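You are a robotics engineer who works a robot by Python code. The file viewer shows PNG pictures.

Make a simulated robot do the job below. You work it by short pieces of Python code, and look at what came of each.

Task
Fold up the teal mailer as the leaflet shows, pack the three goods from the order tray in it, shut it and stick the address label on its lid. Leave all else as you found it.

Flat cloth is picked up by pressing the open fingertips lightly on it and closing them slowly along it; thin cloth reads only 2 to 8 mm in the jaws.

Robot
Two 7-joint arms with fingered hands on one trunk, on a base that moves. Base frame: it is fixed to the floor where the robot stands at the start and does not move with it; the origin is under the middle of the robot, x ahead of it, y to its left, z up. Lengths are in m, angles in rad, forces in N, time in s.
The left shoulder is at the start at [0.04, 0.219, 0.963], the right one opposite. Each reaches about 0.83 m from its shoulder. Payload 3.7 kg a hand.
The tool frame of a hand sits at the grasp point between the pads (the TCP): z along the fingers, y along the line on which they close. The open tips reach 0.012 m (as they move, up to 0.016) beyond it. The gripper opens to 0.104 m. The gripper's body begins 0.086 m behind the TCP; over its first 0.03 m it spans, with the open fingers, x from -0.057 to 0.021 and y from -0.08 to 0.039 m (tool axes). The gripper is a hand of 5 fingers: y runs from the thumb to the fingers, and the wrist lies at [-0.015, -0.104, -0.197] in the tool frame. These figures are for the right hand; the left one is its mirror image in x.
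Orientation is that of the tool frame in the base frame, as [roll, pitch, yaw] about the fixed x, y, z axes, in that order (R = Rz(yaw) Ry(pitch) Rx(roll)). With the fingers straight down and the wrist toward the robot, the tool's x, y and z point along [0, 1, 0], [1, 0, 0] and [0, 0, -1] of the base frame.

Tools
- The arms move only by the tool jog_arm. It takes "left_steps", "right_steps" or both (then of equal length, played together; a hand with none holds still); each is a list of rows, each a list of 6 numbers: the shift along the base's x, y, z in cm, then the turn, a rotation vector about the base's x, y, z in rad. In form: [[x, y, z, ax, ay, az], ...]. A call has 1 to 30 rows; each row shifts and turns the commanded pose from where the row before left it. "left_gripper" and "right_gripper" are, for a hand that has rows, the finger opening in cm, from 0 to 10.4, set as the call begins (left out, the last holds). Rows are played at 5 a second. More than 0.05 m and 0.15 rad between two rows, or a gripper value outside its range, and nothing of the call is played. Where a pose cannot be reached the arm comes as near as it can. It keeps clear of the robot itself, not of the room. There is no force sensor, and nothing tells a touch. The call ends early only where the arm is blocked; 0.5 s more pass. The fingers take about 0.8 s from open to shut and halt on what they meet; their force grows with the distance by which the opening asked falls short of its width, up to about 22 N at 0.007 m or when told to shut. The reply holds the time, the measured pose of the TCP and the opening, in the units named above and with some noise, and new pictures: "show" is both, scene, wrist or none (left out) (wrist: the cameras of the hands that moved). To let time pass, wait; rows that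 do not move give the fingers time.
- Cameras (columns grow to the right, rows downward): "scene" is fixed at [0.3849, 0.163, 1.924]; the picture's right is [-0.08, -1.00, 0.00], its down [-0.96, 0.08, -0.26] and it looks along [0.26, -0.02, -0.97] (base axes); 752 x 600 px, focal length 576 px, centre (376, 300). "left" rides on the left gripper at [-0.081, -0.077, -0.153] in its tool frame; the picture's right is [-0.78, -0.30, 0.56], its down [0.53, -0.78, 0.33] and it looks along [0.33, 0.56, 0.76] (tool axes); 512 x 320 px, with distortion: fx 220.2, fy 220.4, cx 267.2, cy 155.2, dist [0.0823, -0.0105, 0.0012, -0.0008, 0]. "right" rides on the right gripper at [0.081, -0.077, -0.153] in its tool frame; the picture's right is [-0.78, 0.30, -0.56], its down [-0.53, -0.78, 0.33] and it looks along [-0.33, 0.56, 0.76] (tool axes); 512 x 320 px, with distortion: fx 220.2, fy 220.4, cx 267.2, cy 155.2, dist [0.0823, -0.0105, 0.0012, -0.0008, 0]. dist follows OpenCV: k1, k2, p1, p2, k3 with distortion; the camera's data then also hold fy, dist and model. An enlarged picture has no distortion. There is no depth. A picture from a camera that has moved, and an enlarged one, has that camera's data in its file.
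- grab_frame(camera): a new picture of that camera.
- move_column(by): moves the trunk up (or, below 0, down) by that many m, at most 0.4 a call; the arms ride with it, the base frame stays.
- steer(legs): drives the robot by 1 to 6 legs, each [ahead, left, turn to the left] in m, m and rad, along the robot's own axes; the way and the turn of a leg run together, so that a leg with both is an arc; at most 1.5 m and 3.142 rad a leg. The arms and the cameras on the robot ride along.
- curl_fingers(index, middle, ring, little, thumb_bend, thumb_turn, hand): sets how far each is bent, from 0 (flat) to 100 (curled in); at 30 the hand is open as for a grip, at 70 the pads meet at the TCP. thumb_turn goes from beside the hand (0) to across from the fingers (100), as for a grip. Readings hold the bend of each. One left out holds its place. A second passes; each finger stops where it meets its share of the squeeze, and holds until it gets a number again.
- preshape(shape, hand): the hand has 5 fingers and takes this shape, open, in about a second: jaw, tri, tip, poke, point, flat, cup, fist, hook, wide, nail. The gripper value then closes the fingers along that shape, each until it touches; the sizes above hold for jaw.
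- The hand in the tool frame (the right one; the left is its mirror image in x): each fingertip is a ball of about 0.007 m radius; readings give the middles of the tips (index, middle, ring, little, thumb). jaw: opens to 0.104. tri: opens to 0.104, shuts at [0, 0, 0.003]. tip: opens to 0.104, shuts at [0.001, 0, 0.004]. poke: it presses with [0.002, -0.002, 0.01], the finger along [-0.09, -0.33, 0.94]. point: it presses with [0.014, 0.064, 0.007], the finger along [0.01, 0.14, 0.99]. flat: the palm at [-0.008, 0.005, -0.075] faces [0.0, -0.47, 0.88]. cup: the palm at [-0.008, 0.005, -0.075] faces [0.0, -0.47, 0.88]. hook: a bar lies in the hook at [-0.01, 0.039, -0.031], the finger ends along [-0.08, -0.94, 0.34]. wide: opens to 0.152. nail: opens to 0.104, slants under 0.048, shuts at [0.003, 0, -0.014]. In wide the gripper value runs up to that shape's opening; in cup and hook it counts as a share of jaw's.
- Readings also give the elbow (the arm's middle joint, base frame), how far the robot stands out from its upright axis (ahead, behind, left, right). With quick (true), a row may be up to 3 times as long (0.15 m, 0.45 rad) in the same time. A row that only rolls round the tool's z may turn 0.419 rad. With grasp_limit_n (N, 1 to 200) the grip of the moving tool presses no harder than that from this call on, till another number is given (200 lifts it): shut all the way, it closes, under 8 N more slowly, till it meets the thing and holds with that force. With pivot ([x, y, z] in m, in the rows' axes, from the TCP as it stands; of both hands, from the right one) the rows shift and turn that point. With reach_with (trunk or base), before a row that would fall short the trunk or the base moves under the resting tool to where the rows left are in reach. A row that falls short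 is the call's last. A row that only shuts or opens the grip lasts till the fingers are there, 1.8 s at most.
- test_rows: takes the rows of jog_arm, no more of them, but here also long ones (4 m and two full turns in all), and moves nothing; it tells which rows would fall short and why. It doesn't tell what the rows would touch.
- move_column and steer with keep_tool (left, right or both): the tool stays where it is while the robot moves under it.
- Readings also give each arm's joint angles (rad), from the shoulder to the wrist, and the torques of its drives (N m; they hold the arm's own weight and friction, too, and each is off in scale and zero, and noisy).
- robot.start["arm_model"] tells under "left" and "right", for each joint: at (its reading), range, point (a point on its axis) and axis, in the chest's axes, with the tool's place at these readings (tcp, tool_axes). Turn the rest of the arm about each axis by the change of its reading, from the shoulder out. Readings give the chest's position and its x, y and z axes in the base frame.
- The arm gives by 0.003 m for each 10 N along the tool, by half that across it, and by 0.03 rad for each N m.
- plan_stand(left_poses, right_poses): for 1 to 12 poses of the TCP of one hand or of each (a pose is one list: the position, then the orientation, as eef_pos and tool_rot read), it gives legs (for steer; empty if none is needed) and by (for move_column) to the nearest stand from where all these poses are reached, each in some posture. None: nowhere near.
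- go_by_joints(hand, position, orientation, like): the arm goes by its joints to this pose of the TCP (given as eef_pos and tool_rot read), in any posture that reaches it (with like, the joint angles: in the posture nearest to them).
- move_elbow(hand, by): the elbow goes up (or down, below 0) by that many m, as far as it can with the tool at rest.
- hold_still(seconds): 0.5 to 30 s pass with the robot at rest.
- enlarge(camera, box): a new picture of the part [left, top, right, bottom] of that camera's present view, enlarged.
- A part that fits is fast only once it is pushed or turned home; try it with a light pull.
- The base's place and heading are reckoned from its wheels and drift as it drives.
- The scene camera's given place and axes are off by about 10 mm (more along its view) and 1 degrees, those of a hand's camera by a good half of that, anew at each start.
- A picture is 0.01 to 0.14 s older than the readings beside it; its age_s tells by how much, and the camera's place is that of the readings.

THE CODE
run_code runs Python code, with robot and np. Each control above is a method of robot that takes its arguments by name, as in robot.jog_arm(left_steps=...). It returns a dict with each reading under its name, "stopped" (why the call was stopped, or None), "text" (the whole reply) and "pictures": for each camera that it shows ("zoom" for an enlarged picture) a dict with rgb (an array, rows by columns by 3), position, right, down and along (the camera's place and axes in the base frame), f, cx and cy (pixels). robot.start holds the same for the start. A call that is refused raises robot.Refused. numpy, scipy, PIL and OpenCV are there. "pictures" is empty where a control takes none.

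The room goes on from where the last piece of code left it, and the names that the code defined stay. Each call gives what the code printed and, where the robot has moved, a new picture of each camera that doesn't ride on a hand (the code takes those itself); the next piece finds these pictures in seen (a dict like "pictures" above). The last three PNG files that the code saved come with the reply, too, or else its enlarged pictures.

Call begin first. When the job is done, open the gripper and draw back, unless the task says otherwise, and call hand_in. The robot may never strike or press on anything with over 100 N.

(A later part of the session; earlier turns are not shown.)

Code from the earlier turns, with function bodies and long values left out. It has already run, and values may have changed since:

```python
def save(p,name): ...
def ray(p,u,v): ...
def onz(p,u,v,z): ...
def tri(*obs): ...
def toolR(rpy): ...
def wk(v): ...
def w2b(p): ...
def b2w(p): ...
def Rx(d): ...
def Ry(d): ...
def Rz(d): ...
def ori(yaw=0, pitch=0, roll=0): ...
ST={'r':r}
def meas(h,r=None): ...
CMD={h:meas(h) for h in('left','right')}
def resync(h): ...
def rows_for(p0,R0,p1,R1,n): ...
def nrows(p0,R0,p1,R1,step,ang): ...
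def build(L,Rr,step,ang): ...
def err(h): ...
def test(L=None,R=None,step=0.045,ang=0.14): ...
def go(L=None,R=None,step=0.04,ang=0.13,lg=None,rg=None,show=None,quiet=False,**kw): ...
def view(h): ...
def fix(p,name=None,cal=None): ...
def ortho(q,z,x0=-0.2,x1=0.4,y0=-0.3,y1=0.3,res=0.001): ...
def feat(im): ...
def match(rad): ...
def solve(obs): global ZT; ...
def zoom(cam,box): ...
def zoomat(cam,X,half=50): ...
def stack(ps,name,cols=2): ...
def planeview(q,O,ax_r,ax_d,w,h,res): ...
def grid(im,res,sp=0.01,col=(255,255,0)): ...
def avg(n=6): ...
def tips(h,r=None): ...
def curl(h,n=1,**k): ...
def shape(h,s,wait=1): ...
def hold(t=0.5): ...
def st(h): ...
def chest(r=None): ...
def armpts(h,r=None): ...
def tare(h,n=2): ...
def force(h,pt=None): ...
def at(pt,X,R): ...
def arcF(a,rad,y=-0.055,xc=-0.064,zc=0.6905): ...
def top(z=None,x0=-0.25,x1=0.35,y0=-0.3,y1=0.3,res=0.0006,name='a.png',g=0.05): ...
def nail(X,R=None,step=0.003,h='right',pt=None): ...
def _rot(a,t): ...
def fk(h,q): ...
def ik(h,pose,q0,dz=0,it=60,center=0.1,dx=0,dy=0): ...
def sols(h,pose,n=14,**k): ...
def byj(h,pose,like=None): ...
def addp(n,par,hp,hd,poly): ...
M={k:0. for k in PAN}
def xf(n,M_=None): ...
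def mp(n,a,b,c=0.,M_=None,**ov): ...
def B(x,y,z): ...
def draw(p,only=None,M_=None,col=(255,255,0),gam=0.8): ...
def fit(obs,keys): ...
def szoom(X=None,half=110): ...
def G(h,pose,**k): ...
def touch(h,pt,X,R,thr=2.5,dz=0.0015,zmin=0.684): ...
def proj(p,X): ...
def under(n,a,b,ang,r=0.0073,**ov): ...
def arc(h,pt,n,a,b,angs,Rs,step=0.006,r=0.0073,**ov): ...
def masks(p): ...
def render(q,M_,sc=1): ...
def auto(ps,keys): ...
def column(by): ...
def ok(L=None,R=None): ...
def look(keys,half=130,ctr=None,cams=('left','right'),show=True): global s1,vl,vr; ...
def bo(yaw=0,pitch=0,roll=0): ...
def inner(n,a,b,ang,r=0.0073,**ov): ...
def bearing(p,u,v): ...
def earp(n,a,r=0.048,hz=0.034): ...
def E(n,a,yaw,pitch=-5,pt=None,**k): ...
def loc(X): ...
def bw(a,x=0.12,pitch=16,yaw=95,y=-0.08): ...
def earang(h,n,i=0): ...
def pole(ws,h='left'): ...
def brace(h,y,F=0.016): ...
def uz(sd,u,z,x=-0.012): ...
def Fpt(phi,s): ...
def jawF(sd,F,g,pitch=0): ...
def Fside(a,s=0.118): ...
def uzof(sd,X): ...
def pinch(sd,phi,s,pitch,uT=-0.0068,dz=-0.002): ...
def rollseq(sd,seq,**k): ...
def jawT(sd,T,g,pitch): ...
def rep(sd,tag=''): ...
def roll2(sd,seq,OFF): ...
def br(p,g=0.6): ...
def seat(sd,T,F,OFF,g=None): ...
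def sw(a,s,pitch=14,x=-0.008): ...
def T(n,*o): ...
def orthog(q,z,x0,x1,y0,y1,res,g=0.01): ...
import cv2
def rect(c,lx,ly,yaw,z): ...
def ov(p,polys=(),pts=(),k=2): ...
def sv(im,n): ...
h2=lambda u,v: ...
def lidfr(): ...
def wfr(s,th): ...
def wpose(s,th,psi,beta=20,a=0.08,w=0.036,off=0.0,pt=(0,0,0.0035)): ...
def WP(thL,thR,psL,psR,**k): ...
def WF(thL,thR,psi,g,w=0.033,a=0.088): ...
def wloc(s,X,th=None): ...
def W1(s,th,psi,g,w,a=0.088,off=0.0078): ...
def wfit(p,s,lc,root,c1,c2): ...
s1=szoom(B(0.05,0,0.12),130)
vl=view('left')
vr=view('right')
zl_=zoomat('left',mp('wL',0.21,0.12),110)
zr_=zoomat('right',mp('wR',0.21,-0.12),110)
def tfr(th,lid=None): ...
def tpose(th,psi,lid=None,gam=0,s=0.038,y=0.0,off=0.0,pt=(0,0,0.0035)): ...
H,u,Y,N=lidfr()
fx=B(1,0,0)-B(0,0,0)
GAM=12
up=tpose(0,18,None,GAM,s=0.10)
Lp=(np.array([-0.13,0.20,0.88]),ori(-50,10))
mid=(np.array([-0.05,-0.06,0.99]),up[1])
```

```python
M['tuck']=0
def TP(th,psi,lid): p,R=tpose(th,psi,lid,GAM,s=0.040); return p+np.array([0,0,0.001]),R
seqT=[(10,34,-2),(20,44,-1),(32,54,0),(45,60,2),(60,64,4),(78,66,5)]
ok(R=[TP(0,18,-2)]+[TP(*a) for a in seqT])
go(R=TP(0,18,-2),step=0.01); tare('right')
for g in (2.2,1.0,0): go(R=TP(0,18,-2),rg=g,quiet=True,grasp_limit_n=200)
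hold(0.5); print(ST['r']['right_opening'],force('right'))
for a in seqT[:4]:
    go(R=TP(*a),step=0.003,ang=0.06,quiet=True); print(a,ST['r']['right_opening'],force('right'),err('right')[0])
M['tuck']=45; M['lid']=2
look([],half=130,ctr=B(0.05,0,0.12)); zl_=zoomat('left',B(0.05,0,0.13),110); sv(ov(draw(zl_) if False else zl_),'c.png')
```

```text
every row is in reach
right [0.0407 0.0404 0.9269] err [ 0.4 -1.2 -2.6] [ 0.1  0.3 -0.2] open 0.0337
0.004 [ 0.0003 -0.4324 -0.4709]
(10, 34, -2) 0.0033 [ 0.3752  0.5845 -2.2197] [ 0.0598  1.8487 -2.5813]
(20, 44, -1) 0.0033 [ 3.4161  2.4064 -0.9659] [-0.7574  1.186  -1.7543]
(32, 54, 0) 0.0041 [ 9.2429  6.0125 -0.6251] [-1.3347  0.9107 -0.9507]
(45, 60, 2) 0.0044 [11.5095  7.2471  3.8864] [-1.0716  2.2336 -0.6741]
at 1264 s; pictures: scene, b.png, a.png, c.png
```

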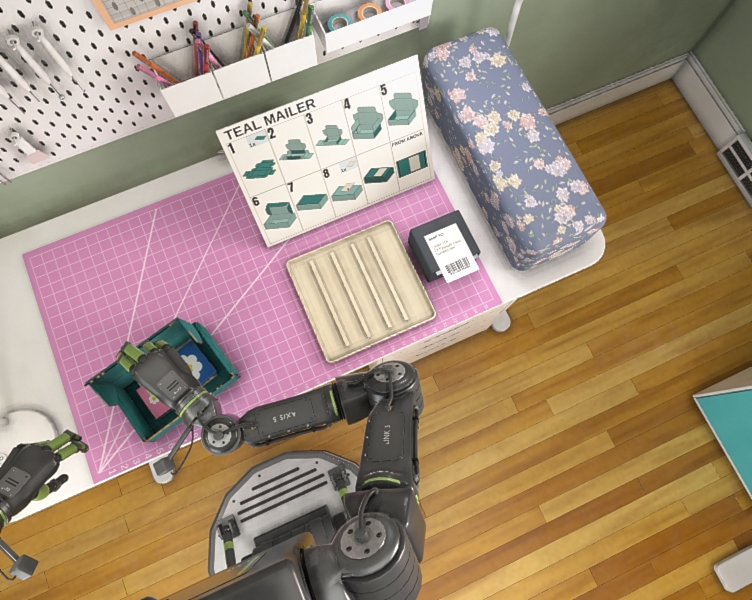

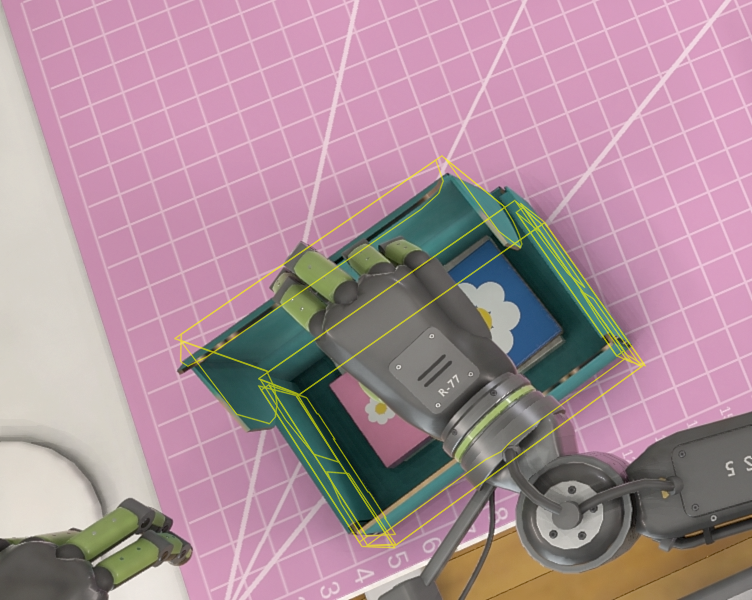

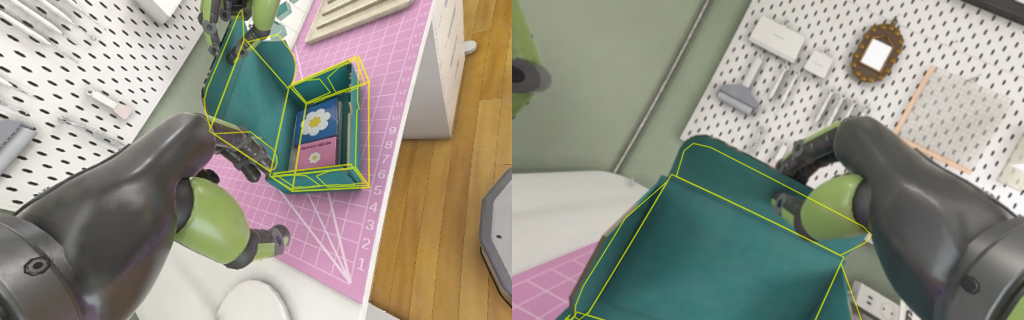

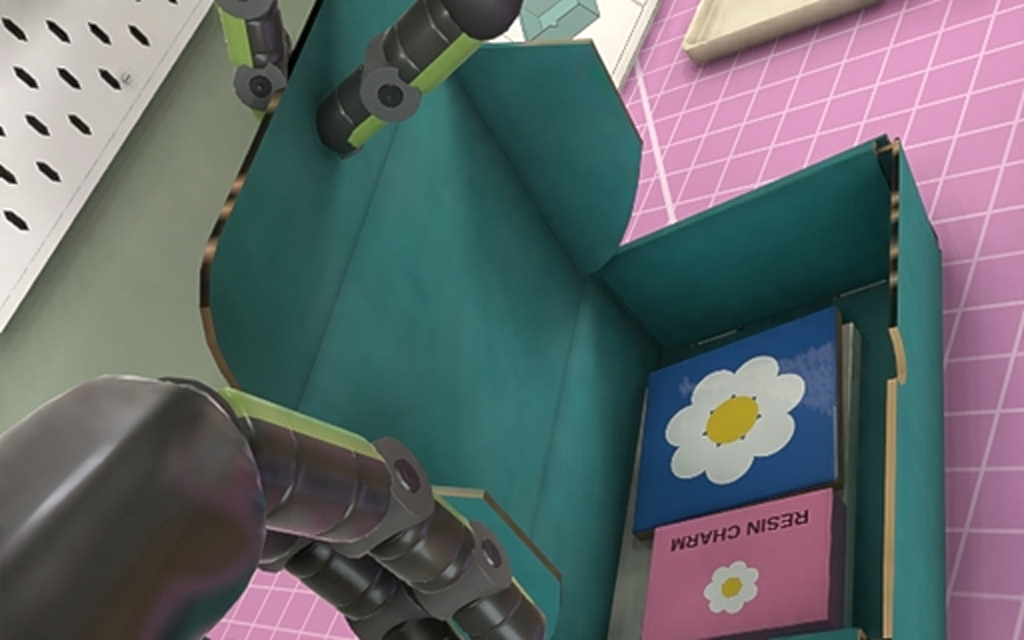

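```python
M['x']+=0.009; M['lid']=10; M['tuck']=30
auto([s1,vl,vr],['x','y','yaw','lid','tuck','back'])
stack([draw(s1)],'b.png',1); stack([draw(vl),draw(vr)],'a.png'); sv(cv2.resize(np.array(draw(zl_)['rgb'] if isinstance(draw(zl_),dict) else draw(zl_)),None,fx=2,fy=2),'c.png')
C,d,n,Y=tfr(M['tuck']); print([np.round([(t-C)@d,(t-C)@n],4).tolist() for t in tips('right')[[0,1,4]]])
```

```text
{'x': -0.0353, 'y': 0.0273, 'yaw': 13.9282, 'lid': 11.979, 'tuck': 15.3139, 'back': 86.9451}
[[0.0404, 0.0072], [0.0374, 0.0066], [0.0344, -0.0043]]
at 1264 s; pictures: b.png, a.png, c.png
```

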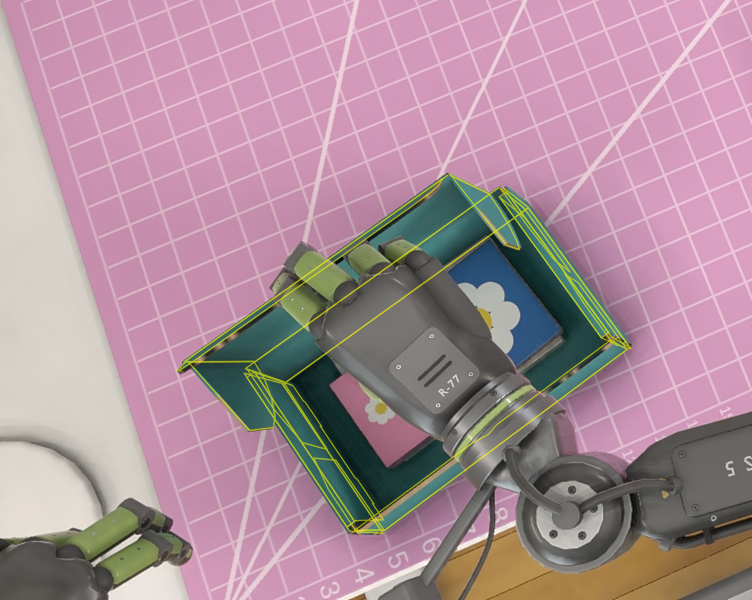

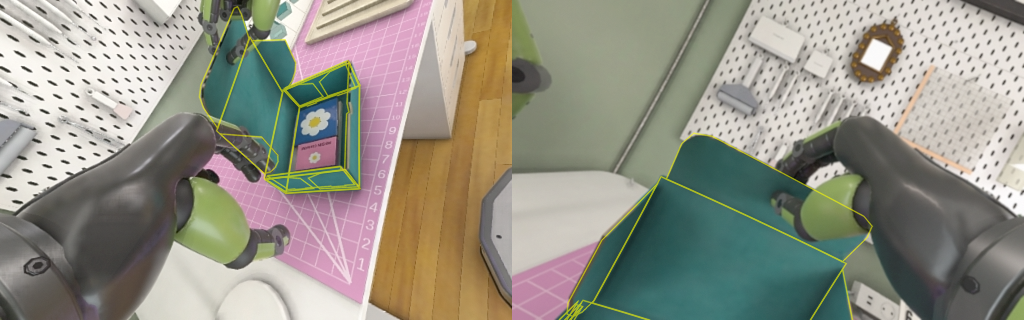

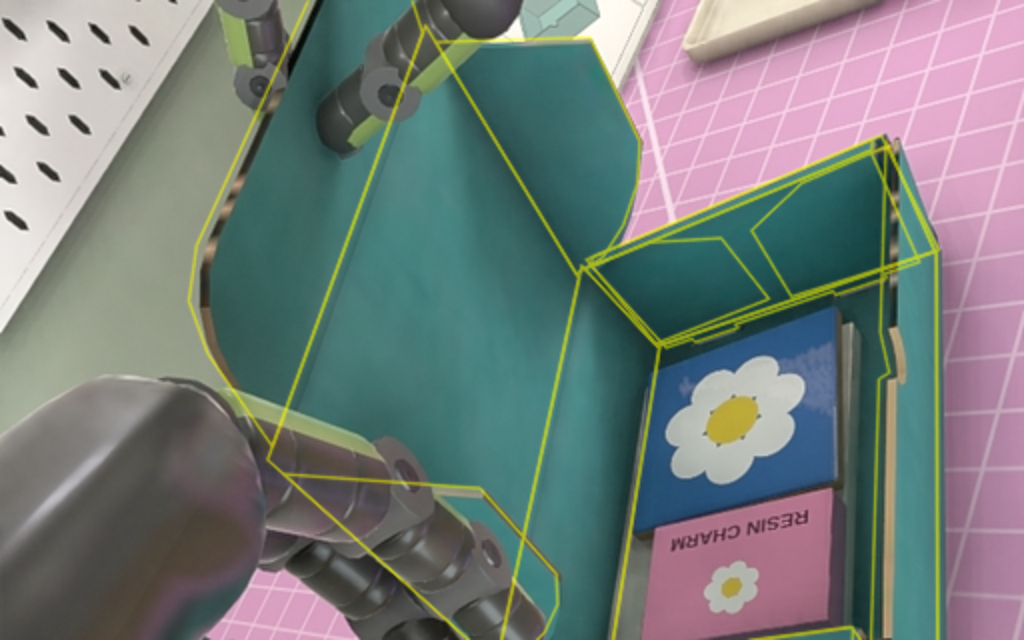

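```python
def TP(th,psi,lid,s=0.037): p,R=tpose(th,psi,lid,GAM,s=s); return p+np.array([0,0,0.0]),R
tare('right')
for a in [(25,58,3),(36,62,-2),(48,64,-3)]:
    go(R=TP(*a),step=0.003,ang=0.06,quiet=True); print(a,ST['r']['right_opening'],force('right'),err('right')[0])
M['tuck']=42; M['lid']=-1
look(['x','y','yaw','lid','tuck'],half=130,ctr=B(0.05,0,0.12)); zl_=zoomat('left',B(0.05,0,0.15),110); sv(ov(zl_),'c.png')
C,d,n,Y=tfr(M['tuck']); print([np.round([(t-C)@d,(t-C)@n],4).tolist() for t in tips('right')[[0,1,4]]])
```

```text
(25, 58, 3) 0.0045 [-1.3493 -0.9472 -2.4184] [-1.0105  0.5573  0.225 ]
(36, 62, -2) 0.005 [-2.341  -1.1205  0.9544] [-2.4993  2.6945  0.6951]
(48, 64, -3) 0.0049 [-0.9085  0.1729  4.5798] [-0.7958  2.1111  3.6784]
{'x': -0.0319, 'y': 0.0293, 'yaw': 14.0998, 'lid': 2.8536, 'tuck': 29.6201}
[[0.0404, 0.0089], [0.0358, 0.0076], [0.0341, -0.0035]]
at 1269 s; pictures: scene, b.png, a.png, c.png
```

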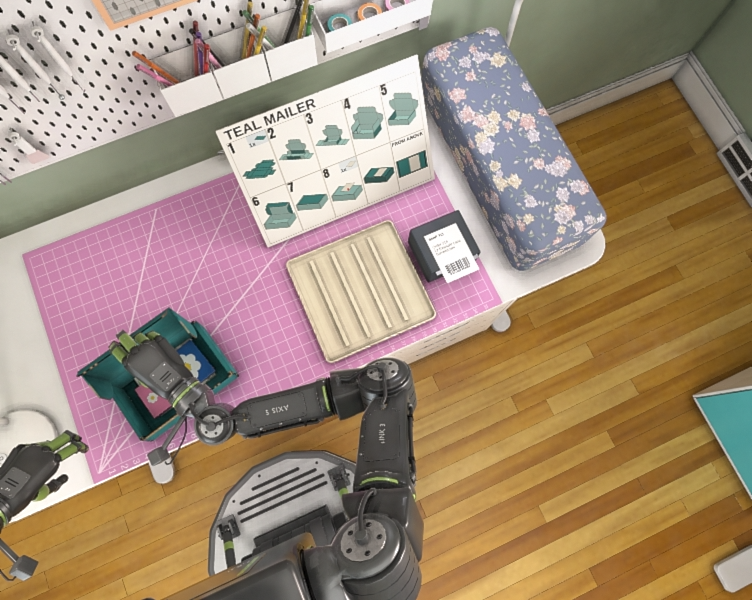

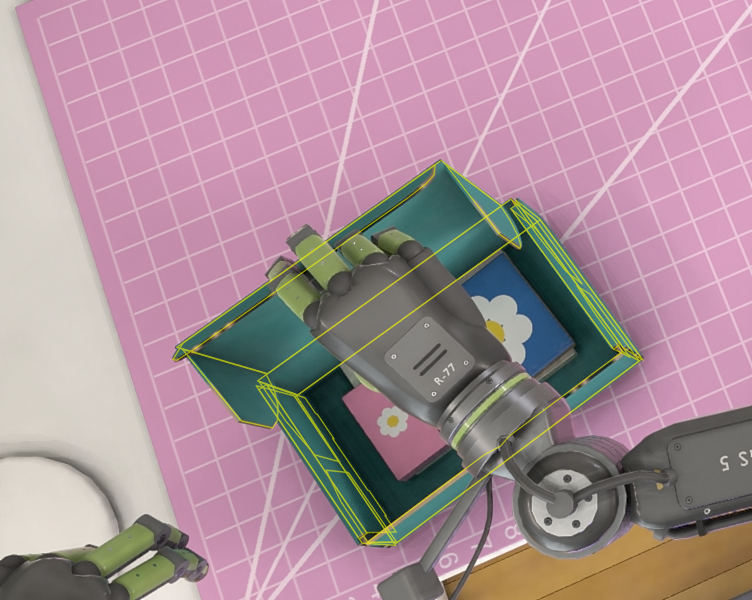

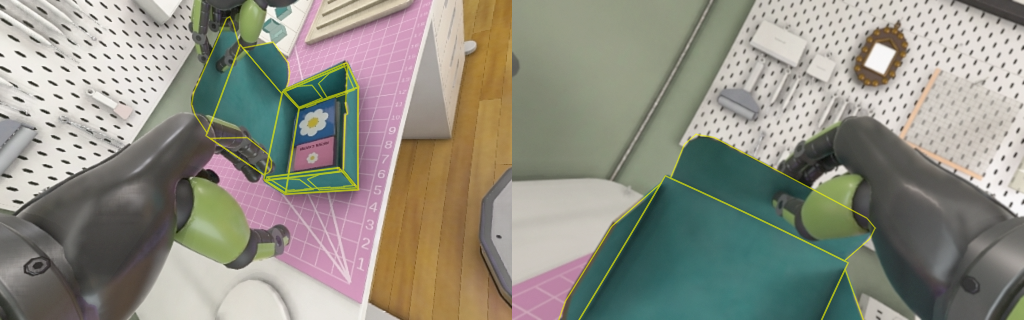

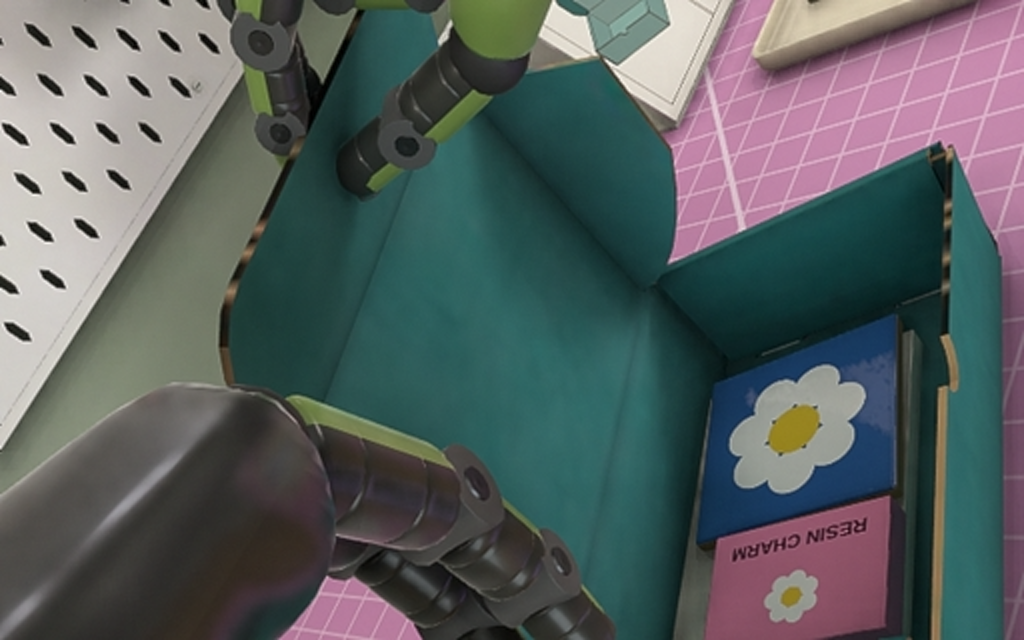

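```python
for a in [(56,66,-2),(66,68,-1),(76,70,0),(84,72,1)]:
    go(R=TP(*a),step=0.003,ang=0.06,quiet=True); print(a,ST['r']['right_opening'],force('right'),err('right')[0])
M['tuck']=72; M['lid']=2
look(['x','y','yaw','lid','tuck'],half=130,ctr=B(0.05,0,0.12)); zl_=zoomat('left',B(0.05,0,0.15),110); sv(ov(zl_),'c.png')
C,d,n,Y=tfr(M['tuck']); print([np.round([(t-C)@d,(t-C)@n],4).tolist() for t in tips('right')[[0,1,4]]])
```

```text
(56, 66, -2) 0.0055 [-0.6644 -1.1542  4.8534] [-1.2459  1.6692  2.7208]
(66, 68, -1) 0.005 [0.1901 0.1743 2.6661] [-1.3367  1.6761  3.2102]
(76, 70, 0) 0.0049 [0.2901 0.4358 1.3949] [-0.5847  0.7791  1.2826]
(84, 72, 1) 0.0047 [0.2488 1.2614 1.6378] [-2.197   1.3473  0.1153]
{'x': -0.0324, 'y': 0.0296, 'yaw': 14.0571, 'lid': 2.6199, 'tuck': 82.3387}
[[0.0365, 0.0059], [0.0339, 0.0061], [0.0368, -0.006]]
at 1273 s; pictures: scene, b.png, a.png, c.png
```

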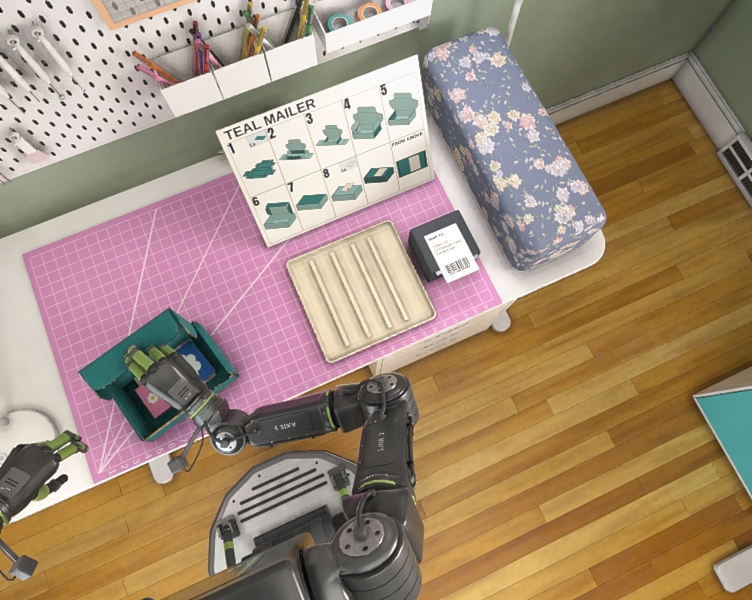

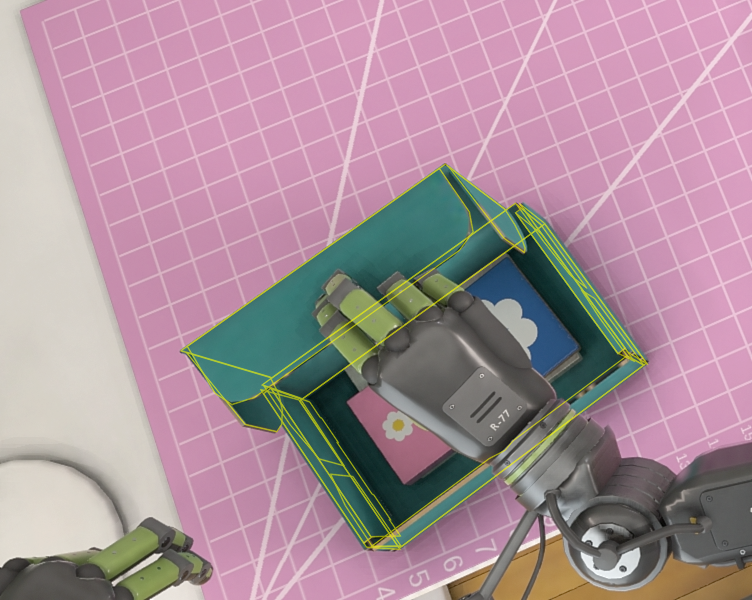

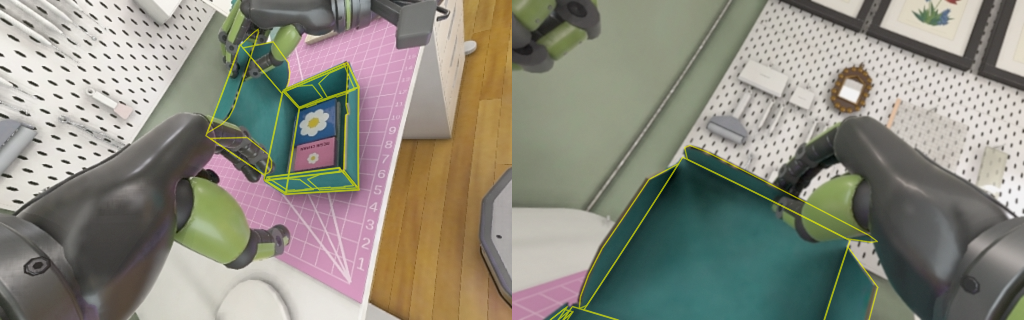

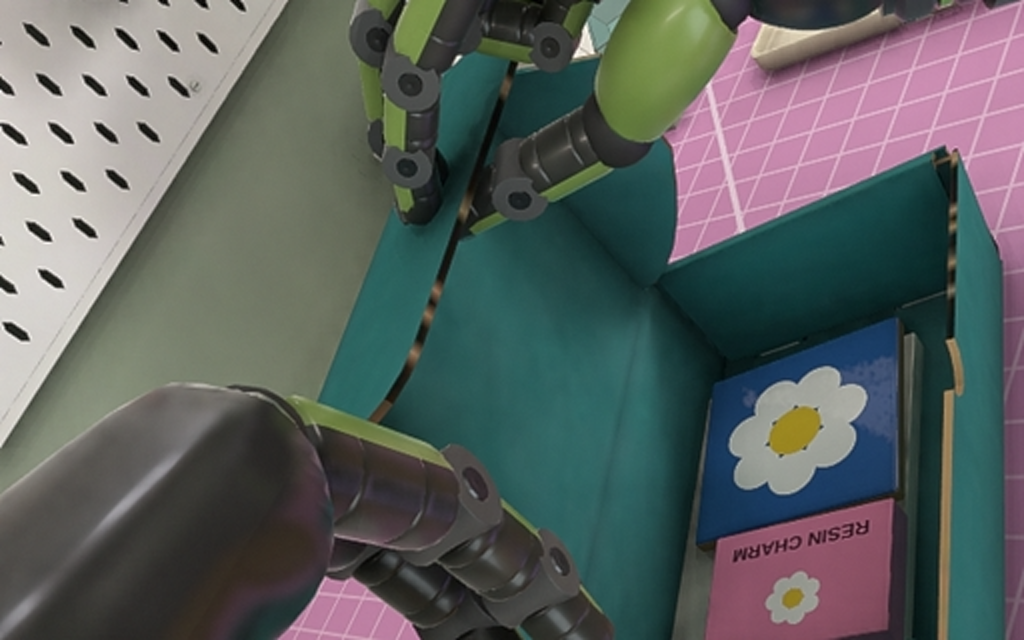

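```python
hold(12)
for a in [(74,68,1),(62,62,1)]: go(R=TP(*a),step=0.004,quiet=True)
go(R=TP(62,62,1),rg=1.5,quiet=True); go(R=TP(62,62,1),rg=3.5,quiet=True)
go(R=TP(62,62,1,s=0.085),step=0.01)
p,R=CMD['right']
go(R=[(p+[0,0,0.05],bo(0,35)),(B(0.02,0,0.28),bo(0,5))],step=0.02); hold(0.5)
M['tuck']=60; M['lid']=-1
look(['x','y','yaw','lid','tuck','back'],half=130,ctr=B(0.05,0,0.12))
```

```text
right [-0.034   0.0307  0.9283] err [ 0.1  2.3 -2.5] [-0.2  0.  -0.1] open 0.0343
right [-0.013   0.0344  0.9715] err [ 0.  -0.  -1.7] [-0.1 -0.1  0.4] open 0.0343
{'x': -0.0317, 'y': 0.0286, 'yaw': 13.724, 'lid': 0.1175, 'tuck': 64.1771, 'back': 87.7068}
at 1293 s; pictures: scene, b.png, a.png
```

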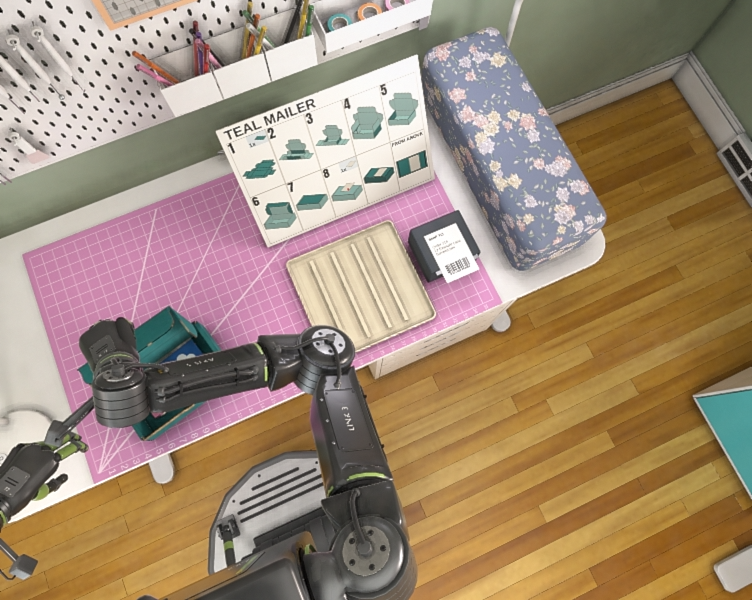

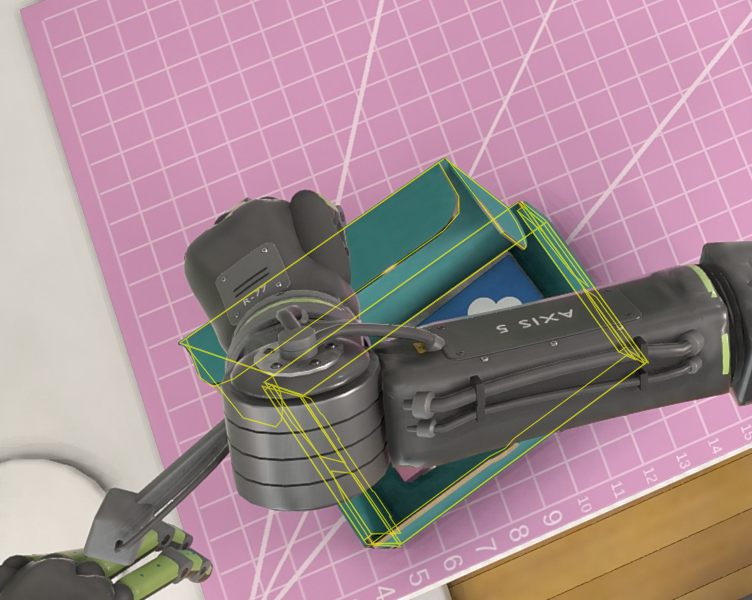

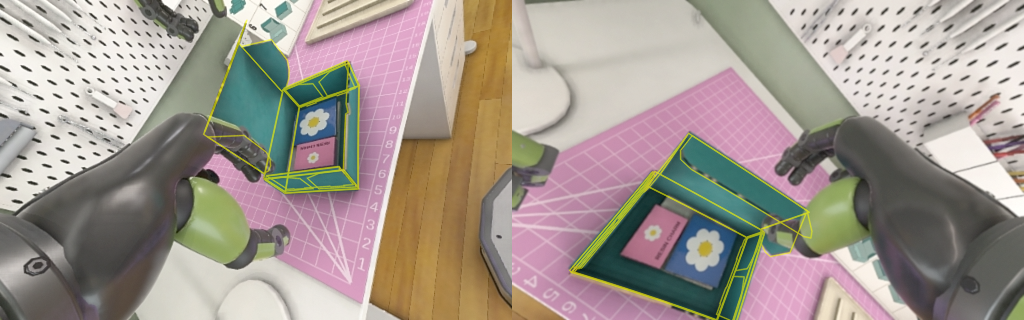

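```python
def cfr(tau,tht,back):
    Y=B(0,1,0)-B(0,0,0); fx=B(1,0,0)-B(0,0,0); ez=np.array([0,0,1.]); H=mp('lid',0.13,0,back=back); t=np.radians(tau); t2=np.radians(tau+tht)
    u=ez*np.cos(t)-fx*np.sin(t); N=fx*np.cos(t)+ez*np.sin(t); d=ez*np.cos(t2)-fx*np.sin(t2); n=fx*np.cos(t2)+ez*np.sin(t2)
    return H,H+0.13*u,u,N,d,n
THP=lambda g:np.array([0,-g/200-0.0075,0.003])
def LP(tau,g=0.8,off=0.0078):
    f=np.clip((tau+2)/35,0,1); back=88+5*f; tht=64+7*np.clip((tau+2)/45,0,1); s=0.015-0.007*np.clip((tau+2)/55,0,1)
    H,C,u,N,d,n=cfr(tau,tht,back); pitch=max(-8,tau+tht/2-90)
    p,R=at(THP(g),C+d*s+n*off,bo(0,pitch)); return p+[0,0,0.0015],R
ok(R=[LP(-2,off=0.03)]+[LP(t) for t in range(-2,70,8)])
go(R=LP(-2,off=0.03),rg=0.8,step=0.015); hold(0.7); print(ST['r']['right_fingertips'])
go(R=LP(-2,off=0.011),step=0.005); tare('right')
go(R=[LP(t) for t in (-2,4,10,16,22,28,35)],step=0.005); print(force('right'))
M['lid']=32; M['back']=93; M['tuck']=70
look(['x','y','yaw','lid','tuck','back'],half=130,ctr=B(0.03,0,0.10)); zl_=zoomat('left',B(0.03,0,0.08),100); sv(ov(zl_),'c.png')
```

```text
every row is in reach
right [0.0518 0.0506 0.9208] err [ 0.   1.6 -2.2] [ 0.  -0.1  0.4] open 0.0086
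[[0.0088, 0.0105, 0.004], [-0.008, 0.0117, 0.0034], [-0.0254, -0.0071, -0.0561], [-0.0355, -0.0075, -0.0615], [0.0002, -0.0113, 0.0031]]
right [0.0441 0.0506 0.904 ] err [ 0.9  3.7 -2.2] [ 0.1 -0.2  0.4] open 0.0089
right [-0.0417  0.0271  0.8683] err [ 1.2  1.3 -2.6] [-0.  -0.1  0.3] open 0.0086
[-0.4071  0.1874  0.7348]
{'x': -0.0321, 'y': 0.029, 'yaw': 13.5547, 'lid': 34.3196, 'tuck': 74.712, 'back': 92.1191}
at 1303 s; pictures: scene, b.png, a.png, c.png
```

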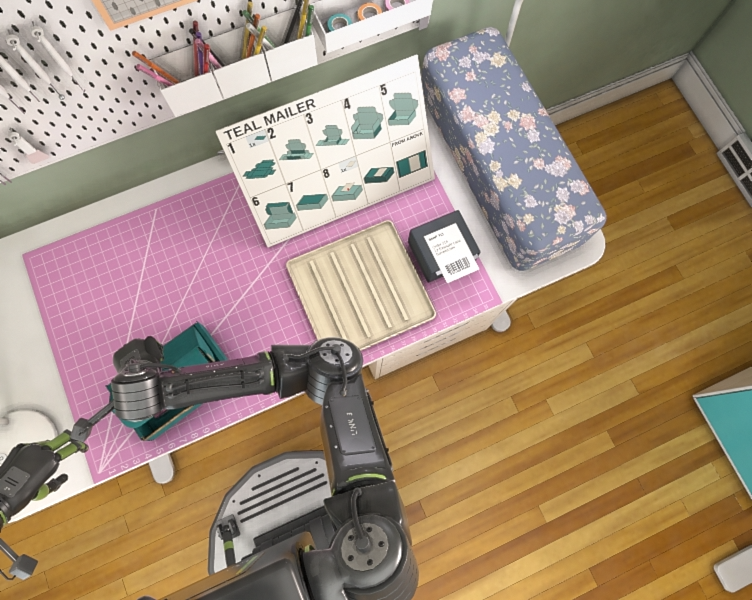

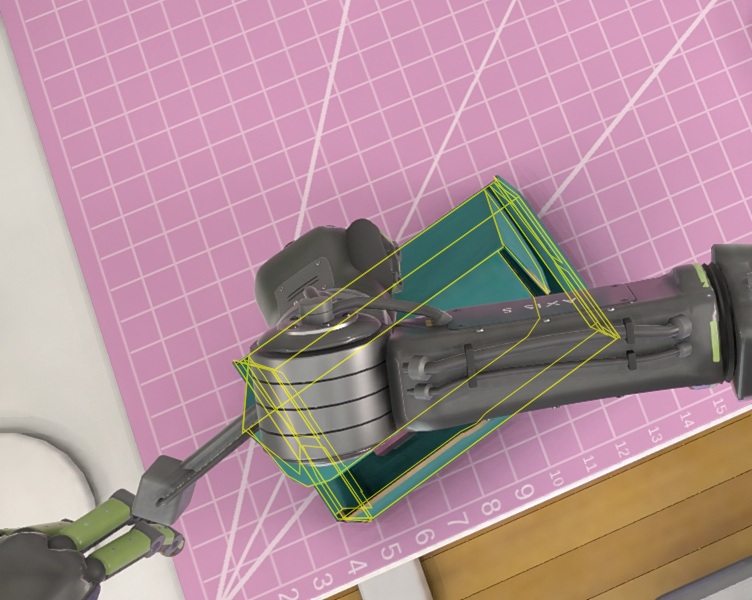

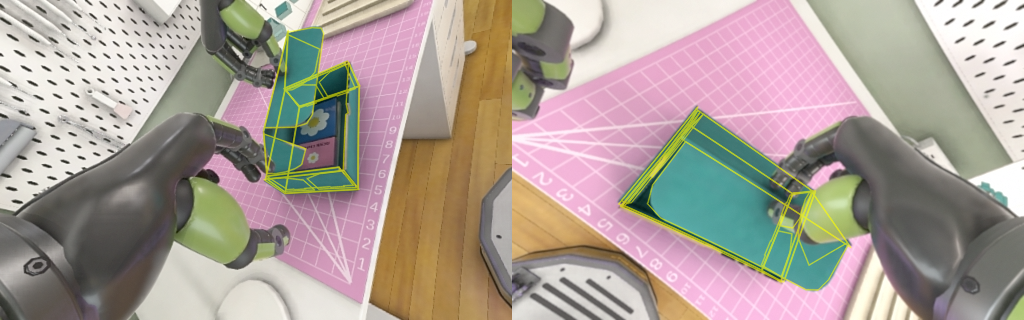

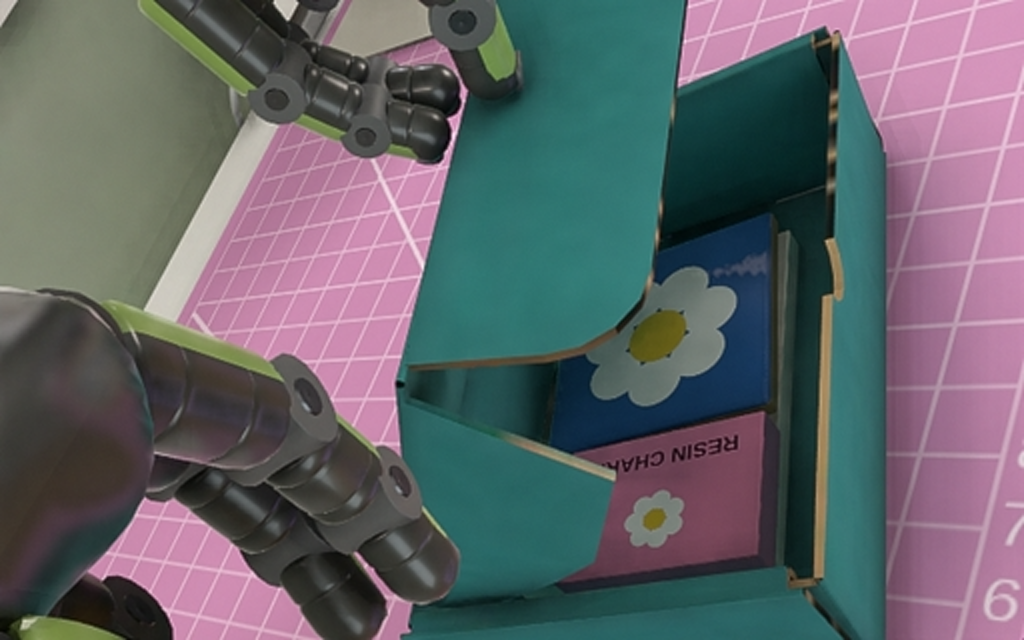

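```python
for t in (40,46,52):
    go(R=LP(t),step=0.004,quiet=True); print(t,force('right'),err('right')[0])
M['lid']=50
look(['x','y','yaw','lid','tuck','back'],half=130,ctr=B(0.03,0,0.10),show=False); zl_=zoomat('left',B(0.0,0.05,0.08),80); sv(ov(zl_),'c.png'); save(szoom(B(0.02,-0.09,0.07),45),'b.png'); stack([draw(vl),draw(vr)],'a.png')
```

```text
40 [0.1994 0.5183 0.2858] [-0.6814  1.5439 -2.6872]
46 [-0.1432  0.5624  0.8403] [ 0.1671  1.6354 -1.6023]
52 [ 0.1986  0.0936 -0.1074] [ 0.3463  1.8538 -1.8597]
{'x': -0.0303, 'y': 0.0292, 'yaw': 13.9012, 'lid': 50.1252, 'tuck': 66.2409, 'back': 94.0588}
at 1307 s; pictures: scene, c.png, b.png, a.png
```

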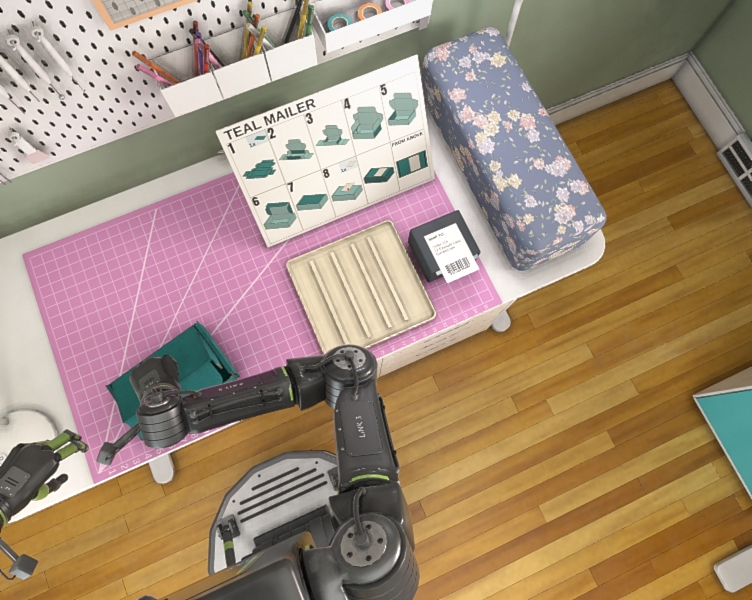

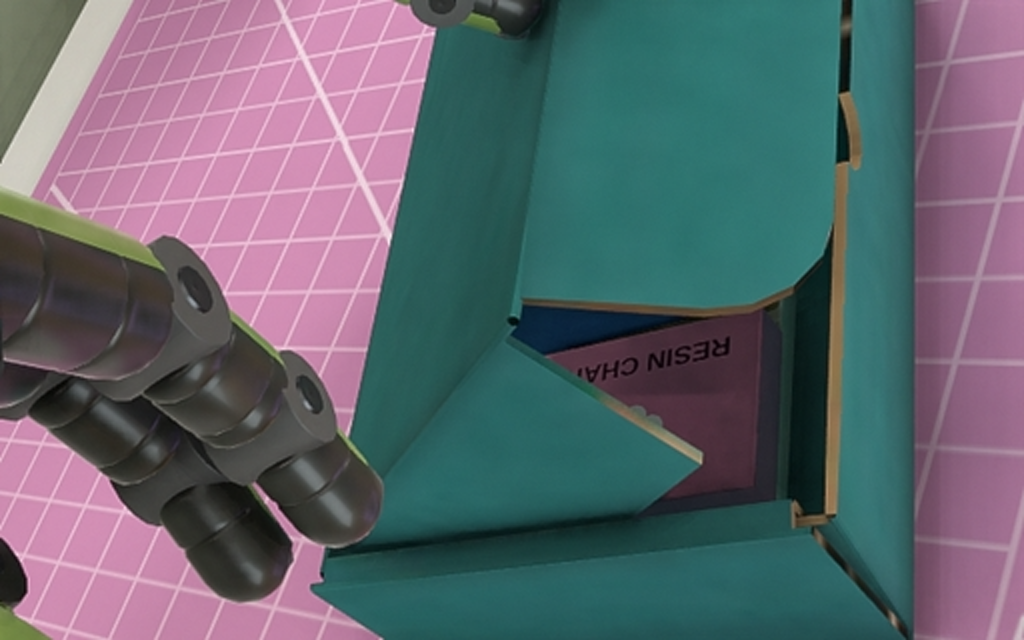

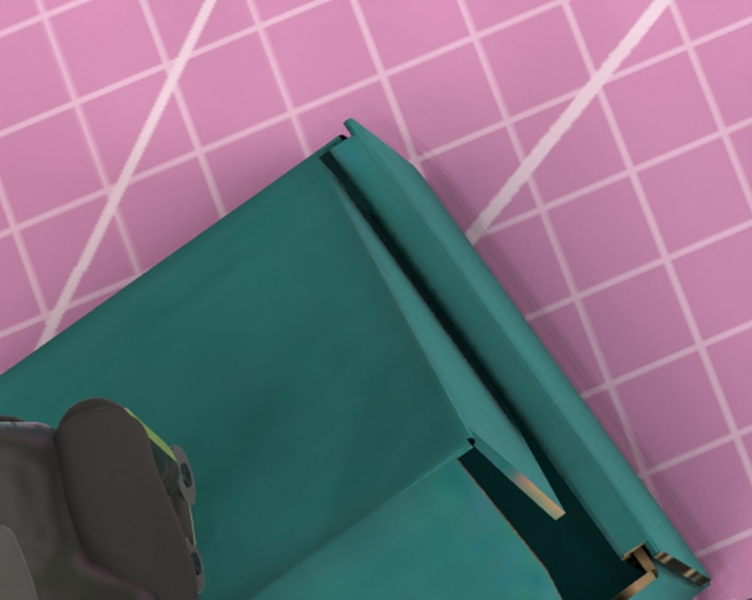

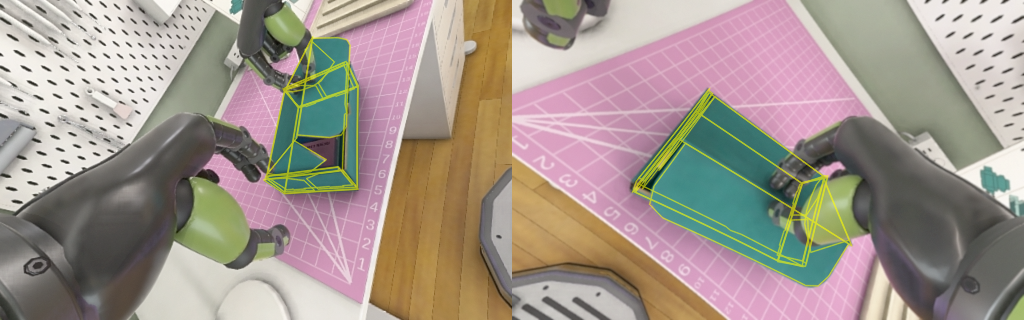

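```python
for t in (58,64,69):
    go(R=LP(t),step=0.004,quiet=True); print(t,force('right'),err('right')[0])
hold(18)
M['lid']=67
look(['x','y','yaw','lid','tuck','back'],half=130,ctr=B(0.03,0,0.10),show=False); zl_=zoomat('left',B(-0.02,0.03,0.08),80); sv(ov(zl_),'c.png')
go(R=[LP(t) for t in (62,54,46,40)],step=0.005,quiet=True)
p,R=CMD['right']; go(R=(p+[0,0,0.03],None),step=0.01)
go(R=(B(-0.03,-0.16,0.21),bo(10,15)),step=0.03); hold(0.5)
M['lid']=45; M['back']=88
look(['x','y','yaw','lid','tuck','back'],half=110,ctr=B(0.0,0,0.10))
```

```text
58 [-1.5571  0.6458  0.103 ] [-1.7726  0.7784 -2.5261]
64 [-0.67    0.8624 -0.9054] [-0.6931  1.683  -3.8167]
69 [ 0.7036  1.1992 -1.4841] [-1.8299  0.8376 -3.47  ]
{'x': -0.0299, 'y': 0.0294, 'yaw': 13.5245, 'lid': 66.9097, 'tuck': 65.9048, 'back': 94.1937}
right [-0.0506  0.025   0.8892] err [-0.9  0.3 -3.8] [-0.2  0.1  0.2] open 0.0077
right [-0.0213 -0.1326  0.9001] err [ 0.4  0.5 -3.1] [0.  0.1 0. ] open 0.0077
{'x': -0.0303, 'y': 0.0276, 'yaw': 13.5876, 'lid': 53.3023, 'tuck': 71.3114, 'back': 91.7304}
at 1336 s; pictures: scene, c.png, b.png, a.png
```

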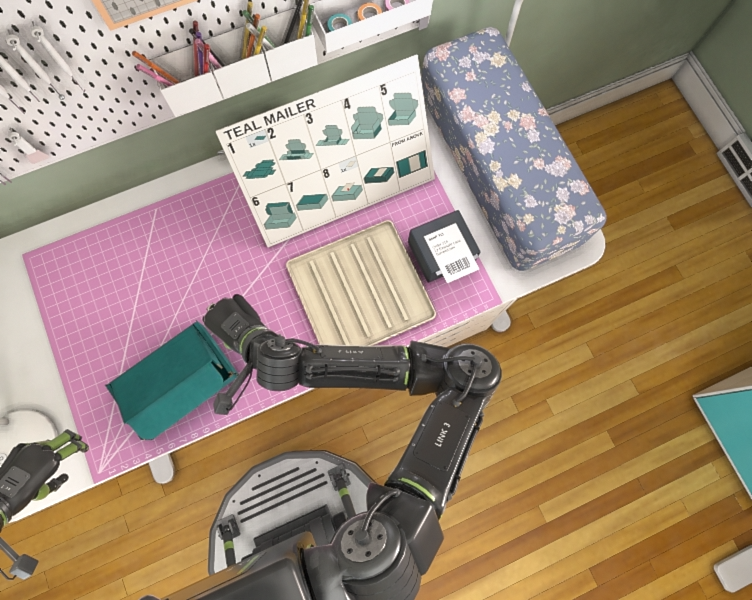

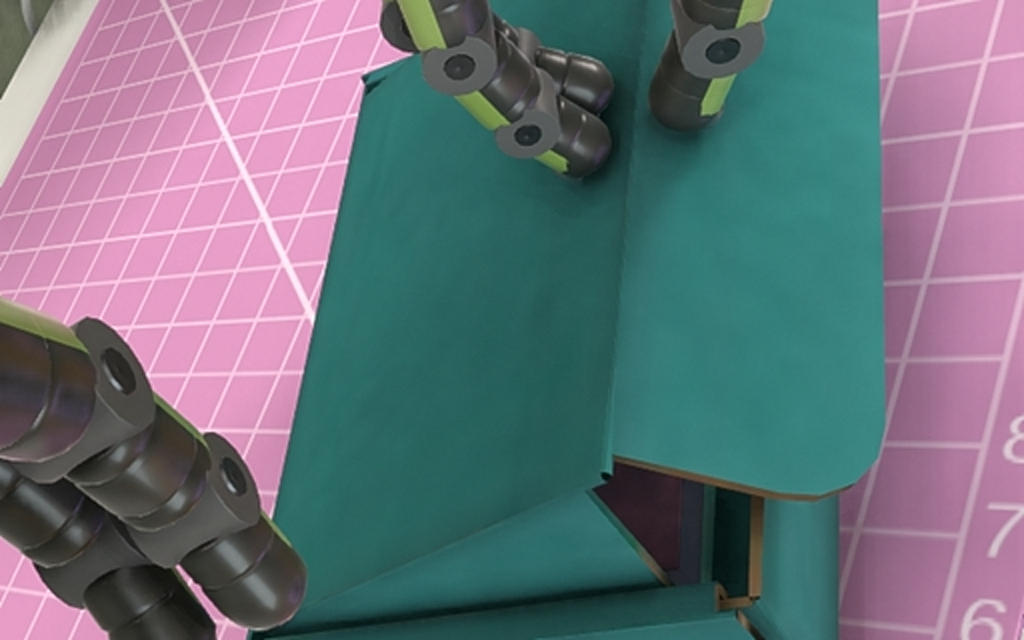

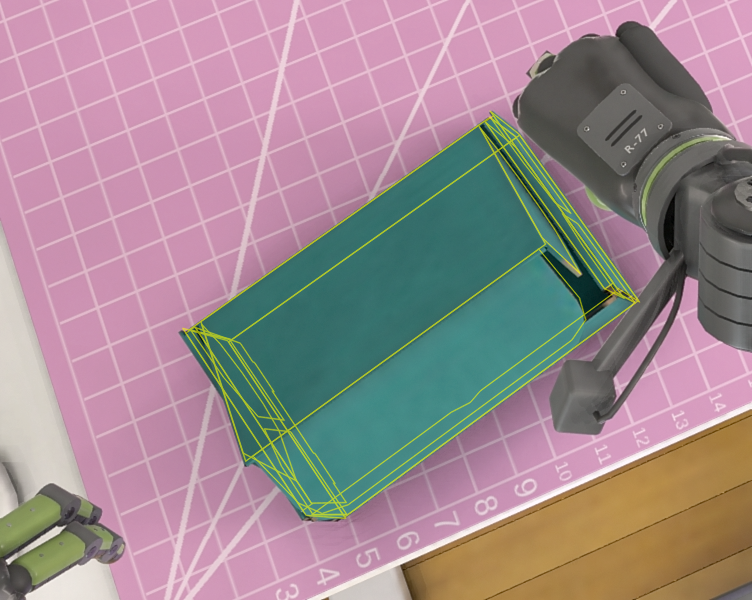

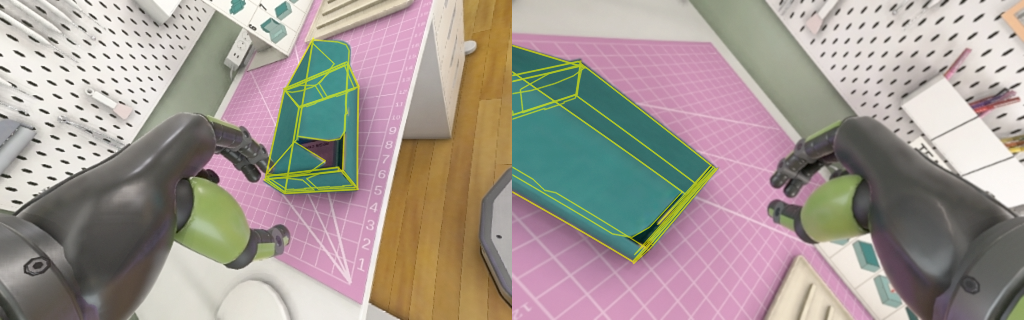

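```python
zl_=zoomat('left',B(-0.02,0.05,0.08),75); zr_=zoomat('right',B(-0.03,-0.07,0.08),85); zs=szoom(B(-0.03,-0.06,0.09),50)
sv(ov(zl_),'a.png'); sv(ov(zr_),'b.png'); save(zs,'c.png')
```

```text
at 1336 s; pictures: a.png, b.png, c.png
```

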